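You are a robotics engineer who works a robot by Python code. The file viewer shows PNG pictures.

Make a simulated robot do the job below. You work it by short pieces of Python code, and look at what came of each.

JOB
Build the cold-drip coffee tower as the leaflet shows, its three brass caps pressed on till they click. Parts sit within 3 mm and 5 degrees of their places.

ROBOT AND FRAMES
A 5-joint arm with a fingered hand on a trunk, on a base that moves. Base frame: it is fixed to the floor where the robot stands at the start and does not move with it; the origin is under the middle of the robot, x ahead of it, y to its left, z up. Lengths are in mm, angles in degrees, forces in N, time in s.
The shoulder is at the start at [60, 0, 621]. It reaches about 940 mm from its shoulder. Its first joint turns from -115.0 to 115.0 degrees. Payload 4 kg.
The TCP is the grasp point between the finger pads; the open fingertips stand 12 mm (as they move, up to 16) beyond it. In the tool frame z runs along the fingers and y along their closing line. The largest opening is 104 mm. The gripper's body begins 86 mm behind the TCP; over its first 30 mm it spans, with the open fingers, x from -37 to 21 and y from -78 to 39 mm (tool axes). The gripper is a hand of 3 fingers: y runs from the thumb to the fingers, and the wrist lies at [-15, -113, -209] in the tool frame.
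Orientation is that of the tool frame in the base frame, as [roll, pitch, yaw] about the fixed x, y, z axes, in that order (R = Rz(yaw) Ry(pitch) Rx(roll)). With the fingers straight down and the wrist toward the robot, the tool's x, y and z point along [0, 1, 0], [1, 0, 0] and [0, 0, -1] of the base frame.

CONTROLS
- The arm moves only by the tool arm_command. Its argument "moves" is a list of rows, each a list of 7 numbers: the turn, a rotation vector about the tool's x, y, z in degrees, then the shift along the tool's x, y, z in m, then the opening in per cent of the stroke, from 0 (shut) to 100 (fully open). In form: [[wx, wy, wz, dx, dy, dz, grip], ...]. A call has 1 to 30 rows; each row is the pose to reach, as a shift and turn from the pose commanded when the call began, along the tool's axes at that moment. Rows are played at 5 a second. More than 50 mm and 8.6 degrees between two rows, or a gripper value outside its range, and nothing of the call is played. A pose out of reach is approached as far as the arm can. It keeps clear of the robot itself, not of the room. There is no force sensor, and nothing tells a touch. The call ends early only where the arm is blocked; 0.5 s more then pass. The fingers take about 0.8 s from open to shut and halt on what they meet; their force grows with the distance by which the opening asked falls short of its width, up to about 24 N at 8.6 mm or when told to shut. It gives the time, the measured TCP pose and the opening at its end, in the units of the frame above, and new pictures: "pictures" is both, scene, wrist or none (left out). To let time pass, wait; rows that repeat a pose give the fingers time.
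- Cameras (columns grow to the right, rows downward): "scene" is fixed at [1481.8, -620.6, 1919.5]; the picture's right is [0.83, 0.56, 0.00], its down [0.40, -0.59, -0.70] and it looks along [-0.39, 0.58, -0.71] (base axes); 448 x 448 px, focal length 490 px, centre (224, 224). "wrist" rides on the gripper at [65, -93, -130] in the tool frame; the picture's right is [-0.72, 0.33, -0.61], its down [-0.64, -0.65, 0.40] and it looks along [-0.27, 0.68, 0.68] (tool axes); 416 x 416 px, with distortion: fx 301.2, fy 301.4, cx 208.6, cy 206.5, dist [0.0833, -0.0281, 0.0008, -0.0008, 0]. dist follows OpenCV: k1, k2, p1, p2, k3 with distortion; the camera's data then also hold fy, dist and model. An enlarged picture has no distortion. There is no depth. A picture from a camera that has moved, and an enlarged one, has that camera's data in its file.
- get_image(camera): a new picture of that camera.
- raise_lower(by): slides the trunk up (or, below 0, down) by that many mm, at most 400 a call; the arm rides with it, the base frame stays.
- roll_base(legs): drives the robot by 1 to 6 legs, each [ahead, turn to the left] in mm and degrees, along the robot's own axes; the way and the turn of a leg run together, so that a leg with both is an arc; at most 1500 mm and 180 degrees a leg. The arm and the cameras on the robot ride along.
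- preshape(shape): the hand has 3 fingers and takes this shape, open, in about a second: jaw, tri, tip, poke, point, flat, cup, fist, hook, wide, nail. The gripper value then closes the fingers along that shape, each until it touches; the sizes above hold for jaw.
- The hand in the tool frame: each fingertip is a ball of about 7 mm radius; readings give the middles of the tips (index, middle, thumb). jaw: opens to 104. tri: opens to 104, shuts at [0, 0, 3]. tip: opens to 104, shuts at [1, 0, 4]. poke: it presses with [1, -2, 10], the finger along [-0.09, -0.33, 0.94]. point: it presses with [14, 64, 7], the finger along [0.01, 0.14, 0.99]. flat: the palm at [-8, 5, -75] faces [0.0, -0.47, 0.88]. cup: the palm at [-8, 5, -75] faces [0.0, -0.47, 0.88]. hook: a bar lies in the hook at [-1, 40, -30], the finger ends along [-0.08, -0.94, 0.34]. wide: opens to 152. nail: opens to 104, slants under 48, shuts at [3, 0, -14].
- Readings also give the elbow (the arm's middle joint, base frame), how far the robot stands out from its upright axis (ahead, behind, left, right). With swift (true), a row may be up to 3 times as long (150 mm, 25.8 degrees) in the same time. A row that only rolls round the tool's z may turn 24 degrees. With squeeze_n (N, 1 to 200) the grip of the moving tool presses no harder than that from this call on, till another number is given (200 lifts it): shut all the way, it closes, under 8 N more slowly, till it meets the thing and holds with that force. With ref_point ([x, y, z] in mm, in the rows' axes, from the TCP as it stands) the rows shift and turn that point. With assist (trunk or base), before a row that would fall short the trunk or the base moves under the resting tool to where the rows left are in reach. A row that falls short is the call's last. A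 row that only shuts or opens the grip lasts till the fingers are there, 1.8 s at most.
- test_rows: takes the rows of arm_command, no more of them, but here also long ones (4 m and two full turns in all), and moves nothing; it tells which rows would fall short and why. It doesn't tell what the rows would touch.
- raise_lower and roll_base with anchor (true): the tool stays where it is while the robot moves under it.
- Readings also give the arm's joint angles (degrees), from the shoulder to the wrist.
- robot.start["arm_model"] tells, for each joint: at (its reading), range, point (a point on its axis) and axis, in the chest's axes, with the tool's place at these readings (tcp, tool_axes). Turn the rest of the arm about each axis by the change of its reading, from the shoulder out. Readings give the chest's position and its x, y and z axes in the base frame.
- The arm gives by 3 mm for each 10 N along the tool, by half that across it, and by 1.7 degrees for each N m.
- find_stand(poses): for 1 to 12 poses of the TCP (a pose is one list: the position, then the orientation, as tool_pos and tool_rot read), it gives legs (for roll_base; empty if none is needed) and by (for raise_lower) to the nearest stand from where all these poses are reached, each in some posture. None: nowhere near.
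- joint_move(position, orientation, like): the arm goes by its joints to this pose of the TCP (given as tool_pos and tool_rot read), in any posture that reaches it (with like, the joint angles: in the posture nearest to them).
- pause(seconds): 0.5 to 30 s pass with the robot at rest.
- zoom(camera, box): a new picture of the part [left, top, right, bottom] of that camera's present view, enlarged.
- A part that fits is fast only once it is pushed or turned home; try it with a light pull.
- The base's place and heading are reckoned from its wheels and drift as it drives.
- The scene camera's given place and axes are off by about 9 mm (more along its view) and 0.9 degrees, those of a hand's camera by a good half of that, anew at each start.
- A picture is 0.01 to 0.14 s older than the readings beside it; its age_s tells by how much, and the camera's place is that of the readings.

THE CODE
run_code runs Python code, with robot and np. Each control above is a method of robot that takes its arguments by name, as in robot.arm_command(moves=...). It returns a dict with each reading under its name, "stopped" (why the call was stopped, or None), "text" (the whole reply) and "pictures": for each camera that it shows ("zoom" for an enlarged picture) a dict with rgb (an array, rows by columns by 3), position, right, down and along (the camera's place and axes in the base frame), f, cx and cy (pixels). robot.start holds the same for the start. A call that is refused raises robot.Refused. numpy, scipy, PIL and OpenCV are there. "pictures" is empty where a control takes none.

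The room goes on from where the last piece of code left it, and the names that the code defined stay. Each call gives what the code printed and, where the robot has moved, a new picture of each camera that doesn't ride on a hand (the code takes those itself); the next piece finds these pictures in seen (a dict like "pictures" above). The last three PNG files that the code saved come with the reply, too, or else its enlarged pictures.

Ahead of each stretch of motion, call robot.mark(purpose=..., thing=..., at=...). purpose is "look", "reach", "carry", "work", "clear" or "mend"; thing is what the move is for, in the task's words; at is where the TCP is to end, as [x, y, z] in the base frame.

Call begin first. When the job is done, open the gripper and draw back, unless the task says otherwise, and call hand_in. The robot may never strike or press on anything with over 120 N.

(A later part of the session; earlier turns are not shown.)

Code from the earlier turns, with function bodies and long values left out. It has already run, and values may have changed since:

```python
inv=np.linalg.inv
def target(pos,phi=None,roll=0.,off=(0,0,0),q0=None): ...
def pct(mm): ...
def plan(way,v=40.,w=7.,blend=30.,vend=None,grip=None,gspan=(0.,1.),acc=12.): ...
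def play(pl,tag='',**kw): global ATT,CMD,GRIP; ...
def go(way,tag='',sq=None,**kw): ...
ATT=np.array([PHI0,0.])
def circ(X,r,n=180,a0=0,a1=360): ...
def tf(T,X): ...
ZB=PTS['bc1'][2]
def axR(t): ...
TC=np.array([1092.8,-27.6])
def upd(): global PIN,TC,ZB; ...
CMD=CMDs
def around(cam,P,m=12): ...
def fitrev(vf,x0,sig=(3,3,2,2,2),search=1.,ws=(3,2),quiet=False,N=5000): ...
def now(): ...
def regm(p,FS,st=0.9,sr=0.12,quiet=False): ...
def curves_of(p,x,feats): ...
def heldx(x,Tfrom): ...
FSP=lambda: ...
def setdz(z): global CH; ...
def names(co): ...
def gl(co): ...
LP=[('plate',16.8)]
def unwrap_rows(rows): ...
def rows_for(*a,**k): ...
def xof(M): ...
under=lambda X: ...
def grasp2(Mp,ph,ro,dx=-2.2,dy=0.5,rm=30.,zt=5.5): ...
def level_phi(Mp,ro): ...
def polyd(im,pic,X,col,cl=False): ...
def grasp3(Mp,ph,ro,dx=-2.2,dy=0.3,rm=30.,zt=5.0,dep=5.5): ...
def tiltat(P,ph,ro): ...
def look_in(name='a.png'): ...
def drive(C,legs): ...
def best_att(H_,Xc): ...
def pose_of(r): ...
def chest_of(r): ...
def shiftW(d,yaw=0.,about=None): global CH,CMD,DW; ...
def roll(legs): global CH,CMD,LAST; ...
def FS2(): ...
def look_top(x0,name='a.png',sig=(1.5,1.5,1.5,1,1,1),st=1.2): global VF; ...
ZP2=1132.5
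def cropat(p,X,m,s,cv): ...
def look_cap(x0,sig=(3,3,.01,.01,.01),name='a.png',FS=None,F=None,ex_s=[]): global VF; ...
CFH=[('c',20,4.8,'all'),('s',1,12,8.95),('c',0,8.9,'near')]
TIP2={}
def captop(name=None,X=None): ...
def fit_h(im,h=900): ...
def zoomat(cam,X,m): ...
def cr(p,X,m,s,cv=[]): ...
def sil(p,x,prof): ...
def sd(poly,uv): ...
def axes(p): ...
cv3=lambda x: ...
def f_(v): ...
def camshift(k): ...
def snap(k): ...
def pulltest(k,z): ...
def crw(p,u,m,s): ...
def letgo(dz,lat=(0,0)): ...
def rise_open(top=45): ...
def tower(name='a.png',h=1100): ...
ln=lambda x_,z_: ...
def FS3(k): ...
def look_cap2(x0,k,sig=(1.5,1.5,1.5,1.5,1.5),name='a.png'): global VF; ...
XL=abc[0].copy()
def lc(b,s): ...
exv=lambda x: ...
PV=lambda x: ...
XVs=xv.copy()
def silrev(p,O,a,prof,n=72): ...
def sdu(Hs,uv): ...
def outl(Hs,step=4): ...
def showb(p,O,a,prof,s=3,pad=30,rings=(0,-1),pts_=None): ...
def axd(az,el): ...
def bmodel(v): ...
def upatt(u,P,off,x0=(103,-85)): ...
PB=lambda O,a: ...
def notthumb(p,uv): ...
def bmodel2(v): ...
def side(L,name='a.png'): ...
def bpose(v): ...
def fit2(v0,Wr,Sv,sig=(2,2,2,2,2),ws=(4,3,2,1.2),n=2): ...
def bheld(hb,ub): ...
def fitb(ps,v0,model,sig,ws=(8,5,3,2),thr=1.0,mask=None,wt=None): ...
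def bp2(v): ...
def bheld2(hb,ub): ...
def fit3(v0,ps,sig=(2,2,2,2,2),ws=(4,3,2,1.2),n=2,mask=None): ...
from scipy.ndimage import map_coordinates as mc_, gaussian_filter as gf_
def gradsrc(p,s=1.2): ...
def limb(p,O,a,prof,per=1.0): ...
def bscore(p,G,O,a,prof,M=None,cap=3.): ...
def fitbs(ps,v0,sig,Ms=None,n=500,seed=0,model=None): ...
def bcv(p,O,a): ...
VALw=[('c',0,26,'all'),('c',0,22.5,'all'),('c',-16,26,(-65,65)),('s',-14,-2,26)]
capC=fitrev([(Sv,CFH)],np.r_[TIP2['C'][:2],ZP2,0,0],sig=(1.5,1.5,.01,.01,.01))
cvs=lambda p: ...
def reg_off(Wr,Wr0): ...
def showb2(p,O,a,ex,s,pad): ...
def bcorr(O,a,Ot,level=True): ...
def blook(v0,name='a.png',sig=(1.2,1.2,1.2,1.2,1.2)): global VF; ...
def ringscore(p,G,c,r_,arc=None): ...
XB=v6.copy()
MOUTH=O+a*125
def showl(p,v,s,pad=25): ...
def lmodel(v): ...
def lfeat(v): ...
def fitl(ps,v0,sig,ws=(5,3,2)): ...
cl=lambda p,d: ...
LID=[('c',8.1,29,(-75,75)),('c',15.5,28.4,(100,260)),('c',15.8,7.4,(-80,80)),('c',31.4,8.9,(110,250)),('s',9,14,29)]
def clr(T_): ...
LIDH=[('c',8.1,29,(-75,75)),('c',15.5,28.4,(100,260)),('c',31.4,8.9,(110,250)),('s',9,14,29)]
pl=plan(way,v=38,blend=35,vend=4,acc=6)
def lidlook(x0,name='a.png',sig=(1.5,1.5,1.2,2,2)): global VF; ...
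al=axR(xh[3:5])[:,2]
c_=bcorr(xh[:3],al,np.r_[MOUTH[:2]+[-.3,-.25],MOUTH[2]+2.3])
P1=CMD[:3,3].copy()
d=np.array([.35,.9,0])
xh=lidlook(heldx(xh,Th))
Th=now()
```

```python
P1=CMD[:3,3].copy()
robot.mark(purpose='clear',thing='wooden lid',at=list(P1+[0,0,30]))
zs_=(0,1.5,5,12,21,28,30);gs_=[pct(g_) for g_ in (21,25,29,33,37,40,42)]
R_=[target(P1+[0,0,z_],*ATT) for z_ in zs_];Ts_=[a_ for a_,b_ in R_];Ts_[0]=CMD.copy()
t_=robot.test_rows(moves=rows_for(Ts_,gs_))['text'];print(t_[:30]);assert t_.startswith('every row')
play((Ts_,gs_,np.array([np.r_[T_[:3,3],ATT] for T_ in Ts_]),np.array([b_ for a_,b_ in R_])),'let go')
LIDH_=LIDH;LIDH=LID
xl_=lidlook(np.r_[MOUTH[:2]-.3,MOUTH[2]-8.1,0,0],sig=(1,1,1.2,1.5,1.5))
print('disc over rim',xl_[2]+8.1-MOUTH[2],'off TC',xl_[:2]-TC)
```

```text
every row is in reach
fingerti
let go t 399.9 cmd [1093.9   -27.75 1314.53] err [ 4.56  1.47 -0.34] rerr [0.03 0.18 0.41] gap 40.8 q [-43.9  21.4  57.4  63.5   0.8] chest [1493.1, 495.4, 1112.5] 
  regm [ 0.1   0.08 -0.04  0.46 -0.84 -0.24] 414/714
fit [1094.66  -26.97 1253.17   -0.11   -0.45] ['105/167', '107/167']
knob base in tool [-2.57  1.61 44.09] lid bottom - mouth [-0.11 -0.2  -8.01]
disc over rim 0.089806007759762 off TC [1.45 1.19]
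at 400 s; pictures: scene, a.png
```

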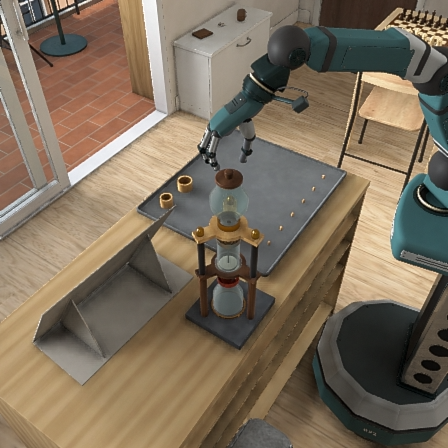

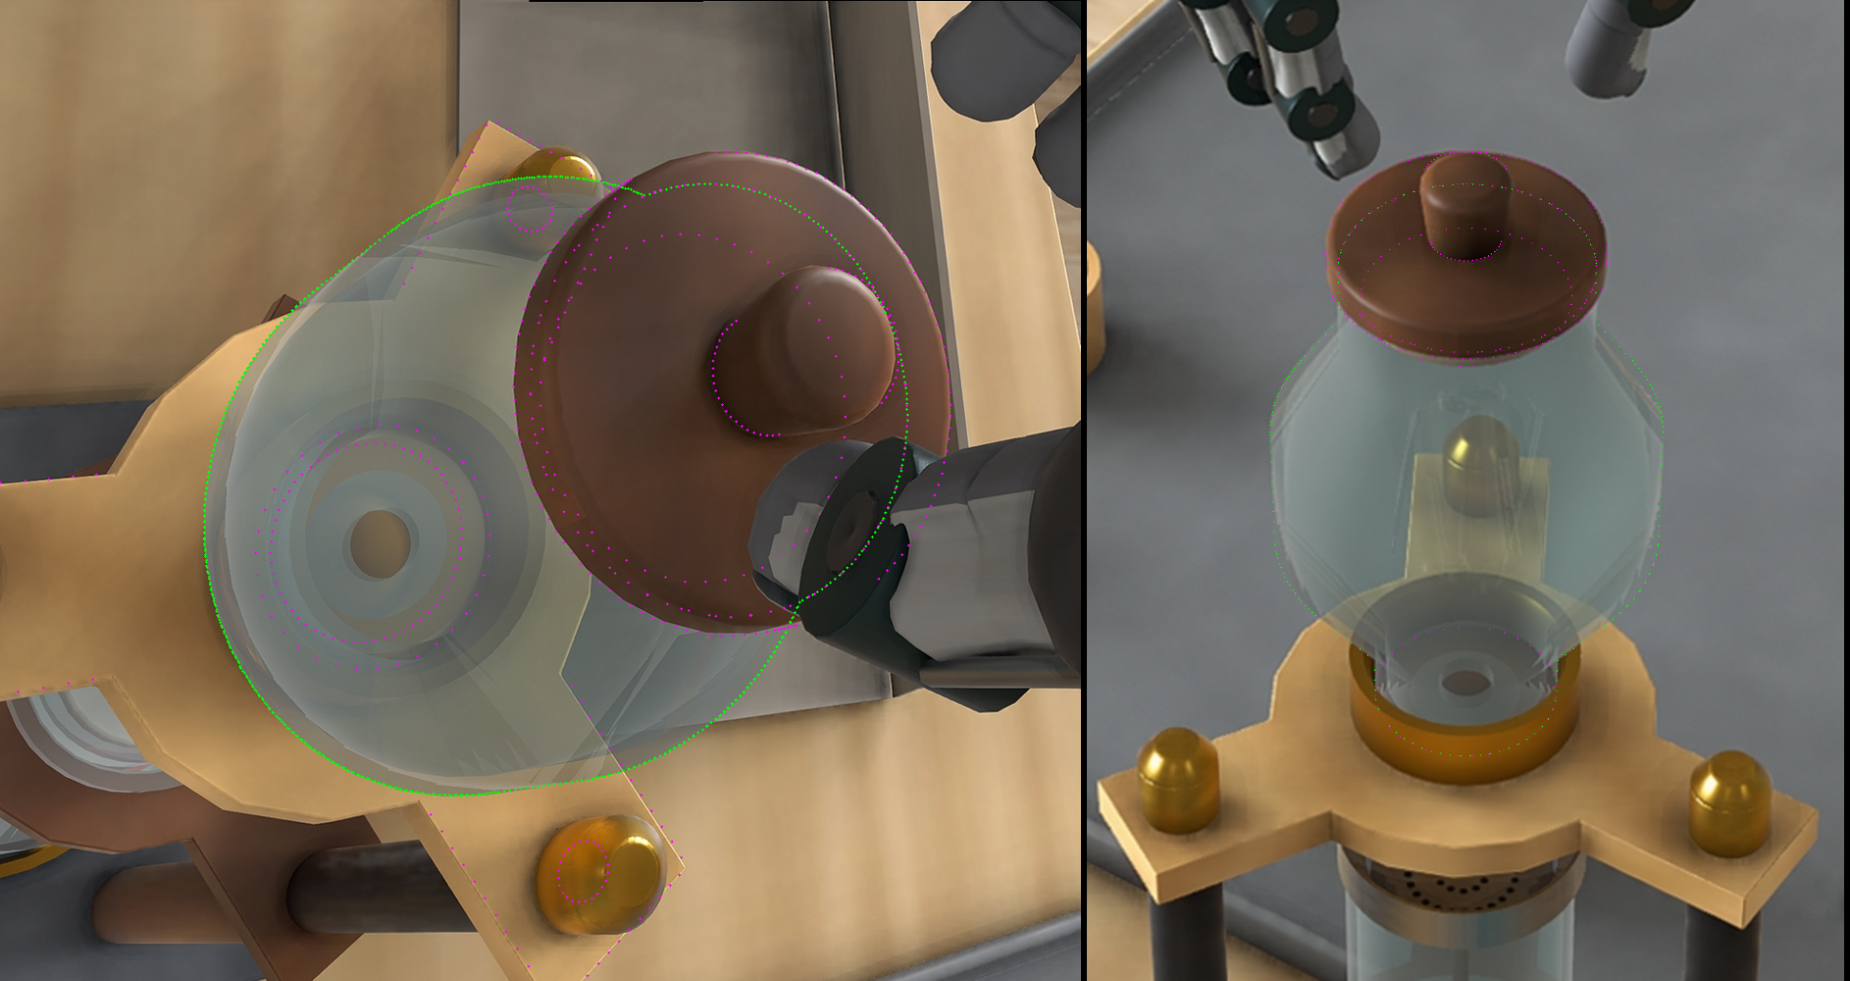

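```python
P1=CMD[:3,3].copy();Pe=np.array([1120,135,1322.])
way=[(P1+[8,45,6],142,0),(Pe,140,0)]
pl=plan(way,v=32,blend=20,acc=8,grip=100,gspan=(0.35,1.0))
t_=robot.test_rows(moves=rows_for(pl[0],pl[1]))['text'];print(t_[:160],np.round(pl[3][-1]),np.round([T_[:3,3] for T_ in pl[0]]))
assert t_.startswith('every row')
robot.mark(purpose='clear',thing='cold-drip coffee tower',at=list(Pe))
play(pl,'draw back')
abc=tower('b.png',1200)
Sf=around('scene',[circ(np.r_[TC[:2],795],150),circ(np.r_[TC[:2],1300],90)],6)
Wf_=around('wrist',[circ(np.r_[TC[:2],800],130),circ(np.r_[TC[:2],1130],95),circ(np.r_[TC[:2],1290],45)],10)
side([fit_h(Sf['rgb'],1200),fit_h(Wf_['rgb'],1000)],'a.png')
```

```text
every row is in reach
fingertips at the last pose, as now bent (base frame): [[1106.0, 108.0, 1319.0], [1093.0, 120.0, 1319.0], [1141.0, 154.0, 1317.0]] [-35.  -7.  91.  56.   0.] [[1095.  -20. 1316.]
 [1098.   -7. 1317.]
 [1101.   13. 1320.]
 [1105.   39. 1321.]
 [1110.   68. 1321.]
 [1114.   94. 1321.]
 [1117.  114. 1322.]
 [1119.  128. 1322.]
 [1120.  135. 1322.]]
draw back t 402.2 cmd [1120.  135. 1322.] err [ 4.88  0.4  -0.51] rerr [ 0.02 -0.14  0.12] gap 97.7 q [-35.3  -6.8  91.4  55.6   0.2] chest [1493.1, 495.5, 1112.5] 
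fit [1094.56  -27.88 1132.5    -0.11    0.06 -117.51] ['92/240']
fit [1093.98  -28.26  997.8    -0.02   -0.09  121.27] ['84/240']
fit [1093.65  -28.63 1083.3    -0.03    0.03] ['106/106']
light off centre [1.36 0.29] 2.494051132187735 dark [ 0.78 -0.09] 1.2685682099354523 cyl [ 0.44 -0.46]
at 427 s; pictures: scene, b.png, a.png
```

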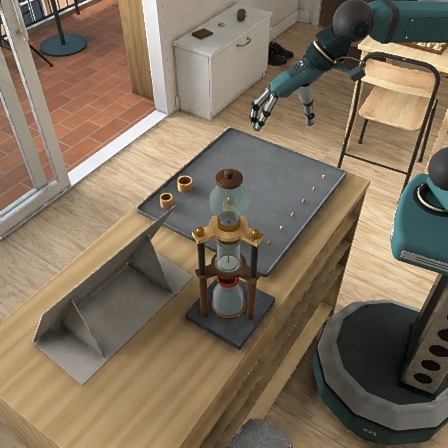

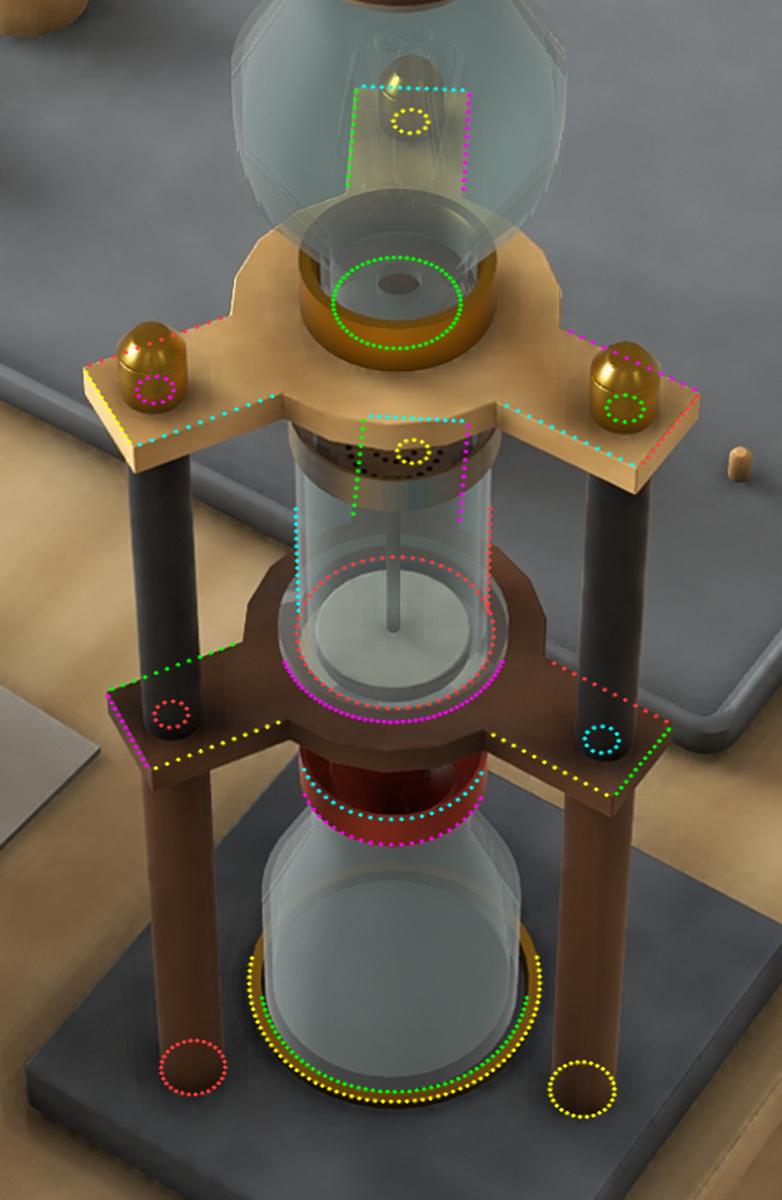

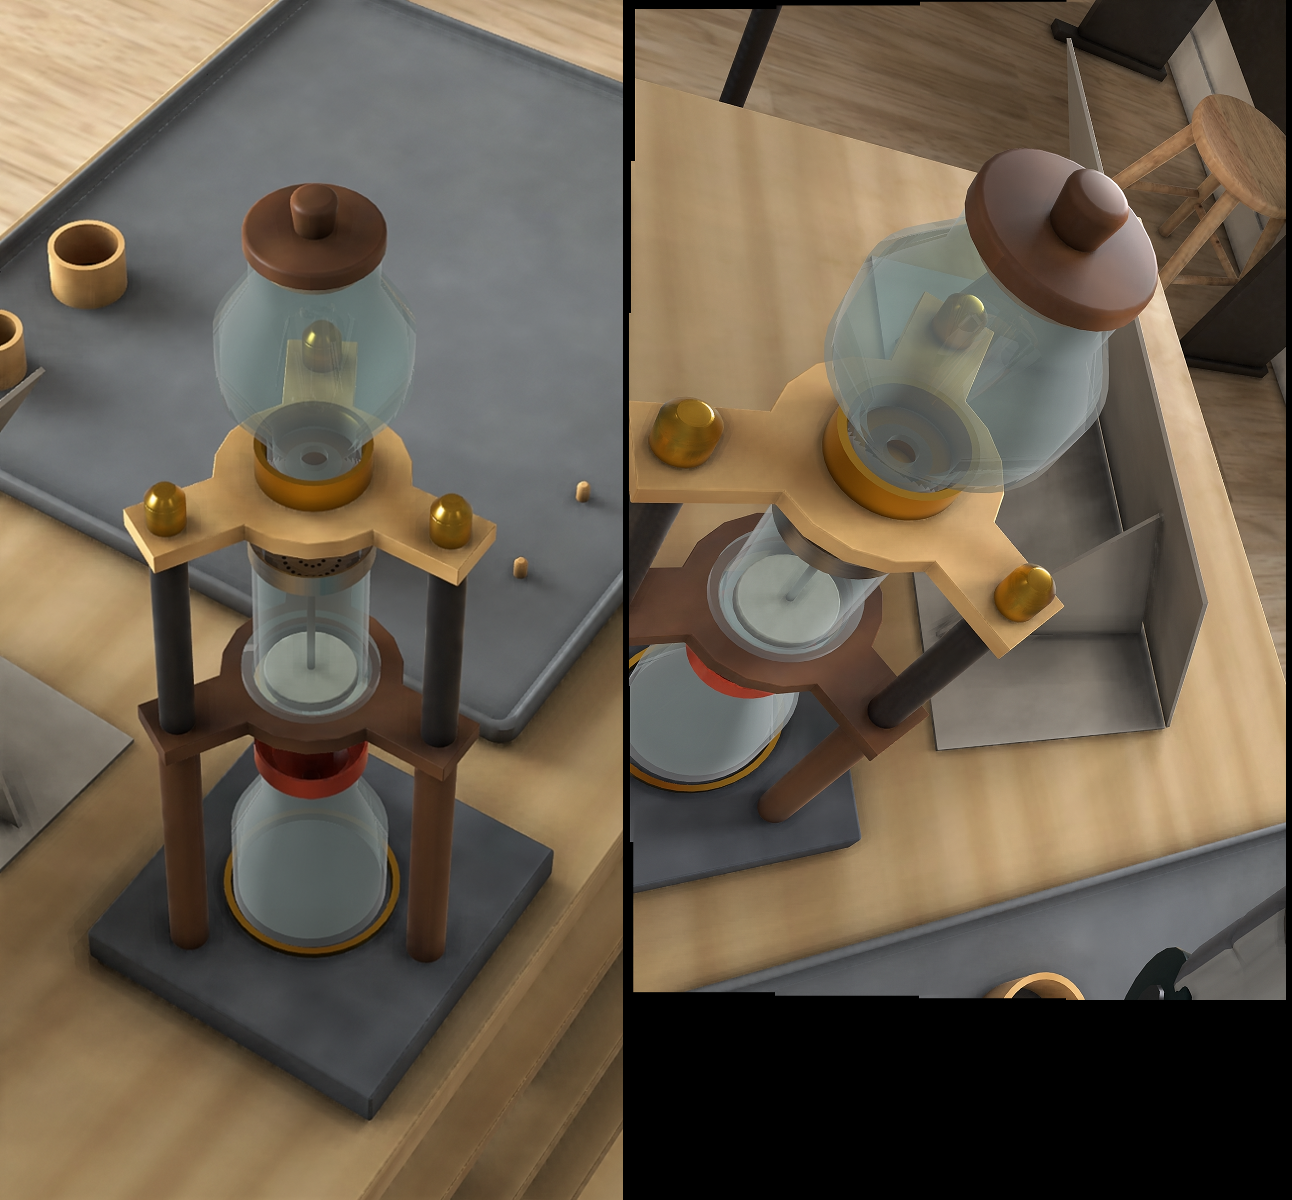

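```python
print({k:np.round(v,2) for k,v in PIN.items()},TC,ZB)
for k in 'ABC':
    d_=PIN[k][:2]-TC;print(k,'R',np.linalg.norm(d_).round(2),'az',np.degrees(np.arctan2(d_[1],d_[0])).round(2))
t0_=robot.get_image(camera='scene');print({k:v for k,v in t0_.items() if k in('time','time_s','opening','fingertips')},t0_['text'][:200])
Sf2=around('scene',[circ(np.r_[TC[:2],795],150),circ(np.r_[TC[:2],1300],90)],6)
dif=np.abs(gf_(Sf2['rgb'].astype(float),(1.5,1.5,0))-gf_(Sf['rgb'].astype(float),(1.5,1.5,0))).max(2);print('diff',dif.max(),np.percentile(dif,99.9))
caps={}
for k in 'ABC':
    x0=np.r_[TIP2[k][:2],ZP2,0,0];caps[k]=fitrev([(Sf2,CFH)],x0,sig=(1.5,1.5,.01,.01,.01),quiet=True)
    print('cap',k,np.round(caps[k][:2]-PIN[k][:2],2),np.linalg.norm(caps[k][:2]-PIN[k][:2]).round(2))
xl2=fitrev([(Sf2,LID)],xl_,sig=(1,1,.01,.5,.5));print('lid',xl2[:2]-TC)
print(FSP())
```

```text
{'A': array([1056.24,   31.29,  835.19]), 'B': array([1060.22,  -89.88,  835.15]), 'C': array([1163.15,  -25.92,  835.2 ])} [1093.21  -28.17] 823.1926424900245
A R 70.01 az 121.87
B R 69.97 az -118.12
C R 69.98 az 1.84
{} taken
diff 1.668269692555839 1.1901457952563699
cap A [0.75 0.23] 0.79
cap B [1.44 0.13] 1.45
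cap C [1.03 0.77] 1.29
fit [1094.82  -26.85 1253.17   -0.39   -0.37] ['120/167']
lid [1.62 1.31]
[(array([1164.7,  -25.3, 1122.4,    0. ,    0. ]), [('c', 0, 10, (-100, 100)), ('s', -100, -3, 10), ('c', 0, 4, (-70, 70))]), (array([1057.3,   31. , 1122.4,    0. ,    0. ]), [('c', 0, 10, (-100, 100)), ('s', -160, -3, 10), ('c', -164, 10, 'near')]), (array([1093.21,  -28.17,  826.79,    0.  ,    0.  ]), [('c', 0, 45.9, (-100, 100)), ('c', 0, 42.3, (-80, 80))]), (array([1093.5 ,  -28.63,  946.19,   -0.23,   -0.13]), [('c', -12, 28, (-70, 70)), ('c', 0, 28, (-70, 70))])]
at 434 s; pictures: 3763_zoom.png, 3764_zoom.png, 3765_zoom.png
```

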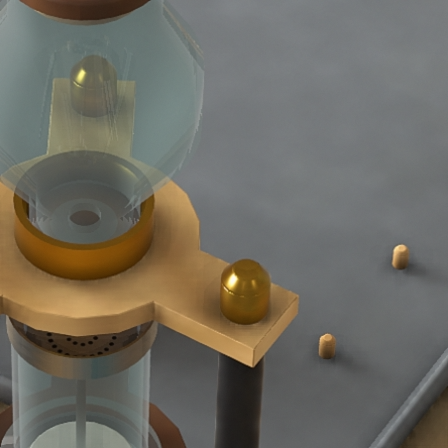

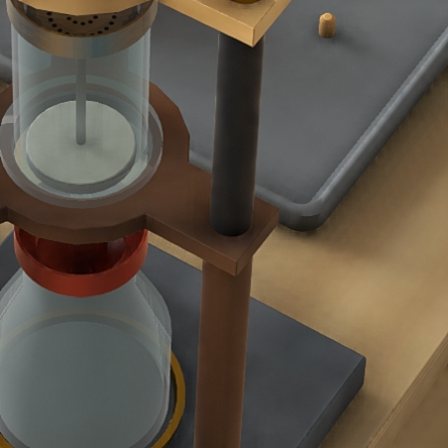

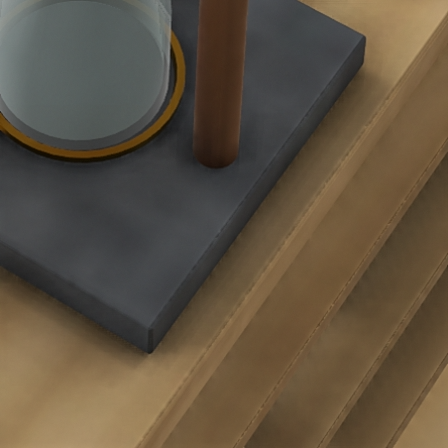

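Request:
hand_in()

```text
Handed in.
```

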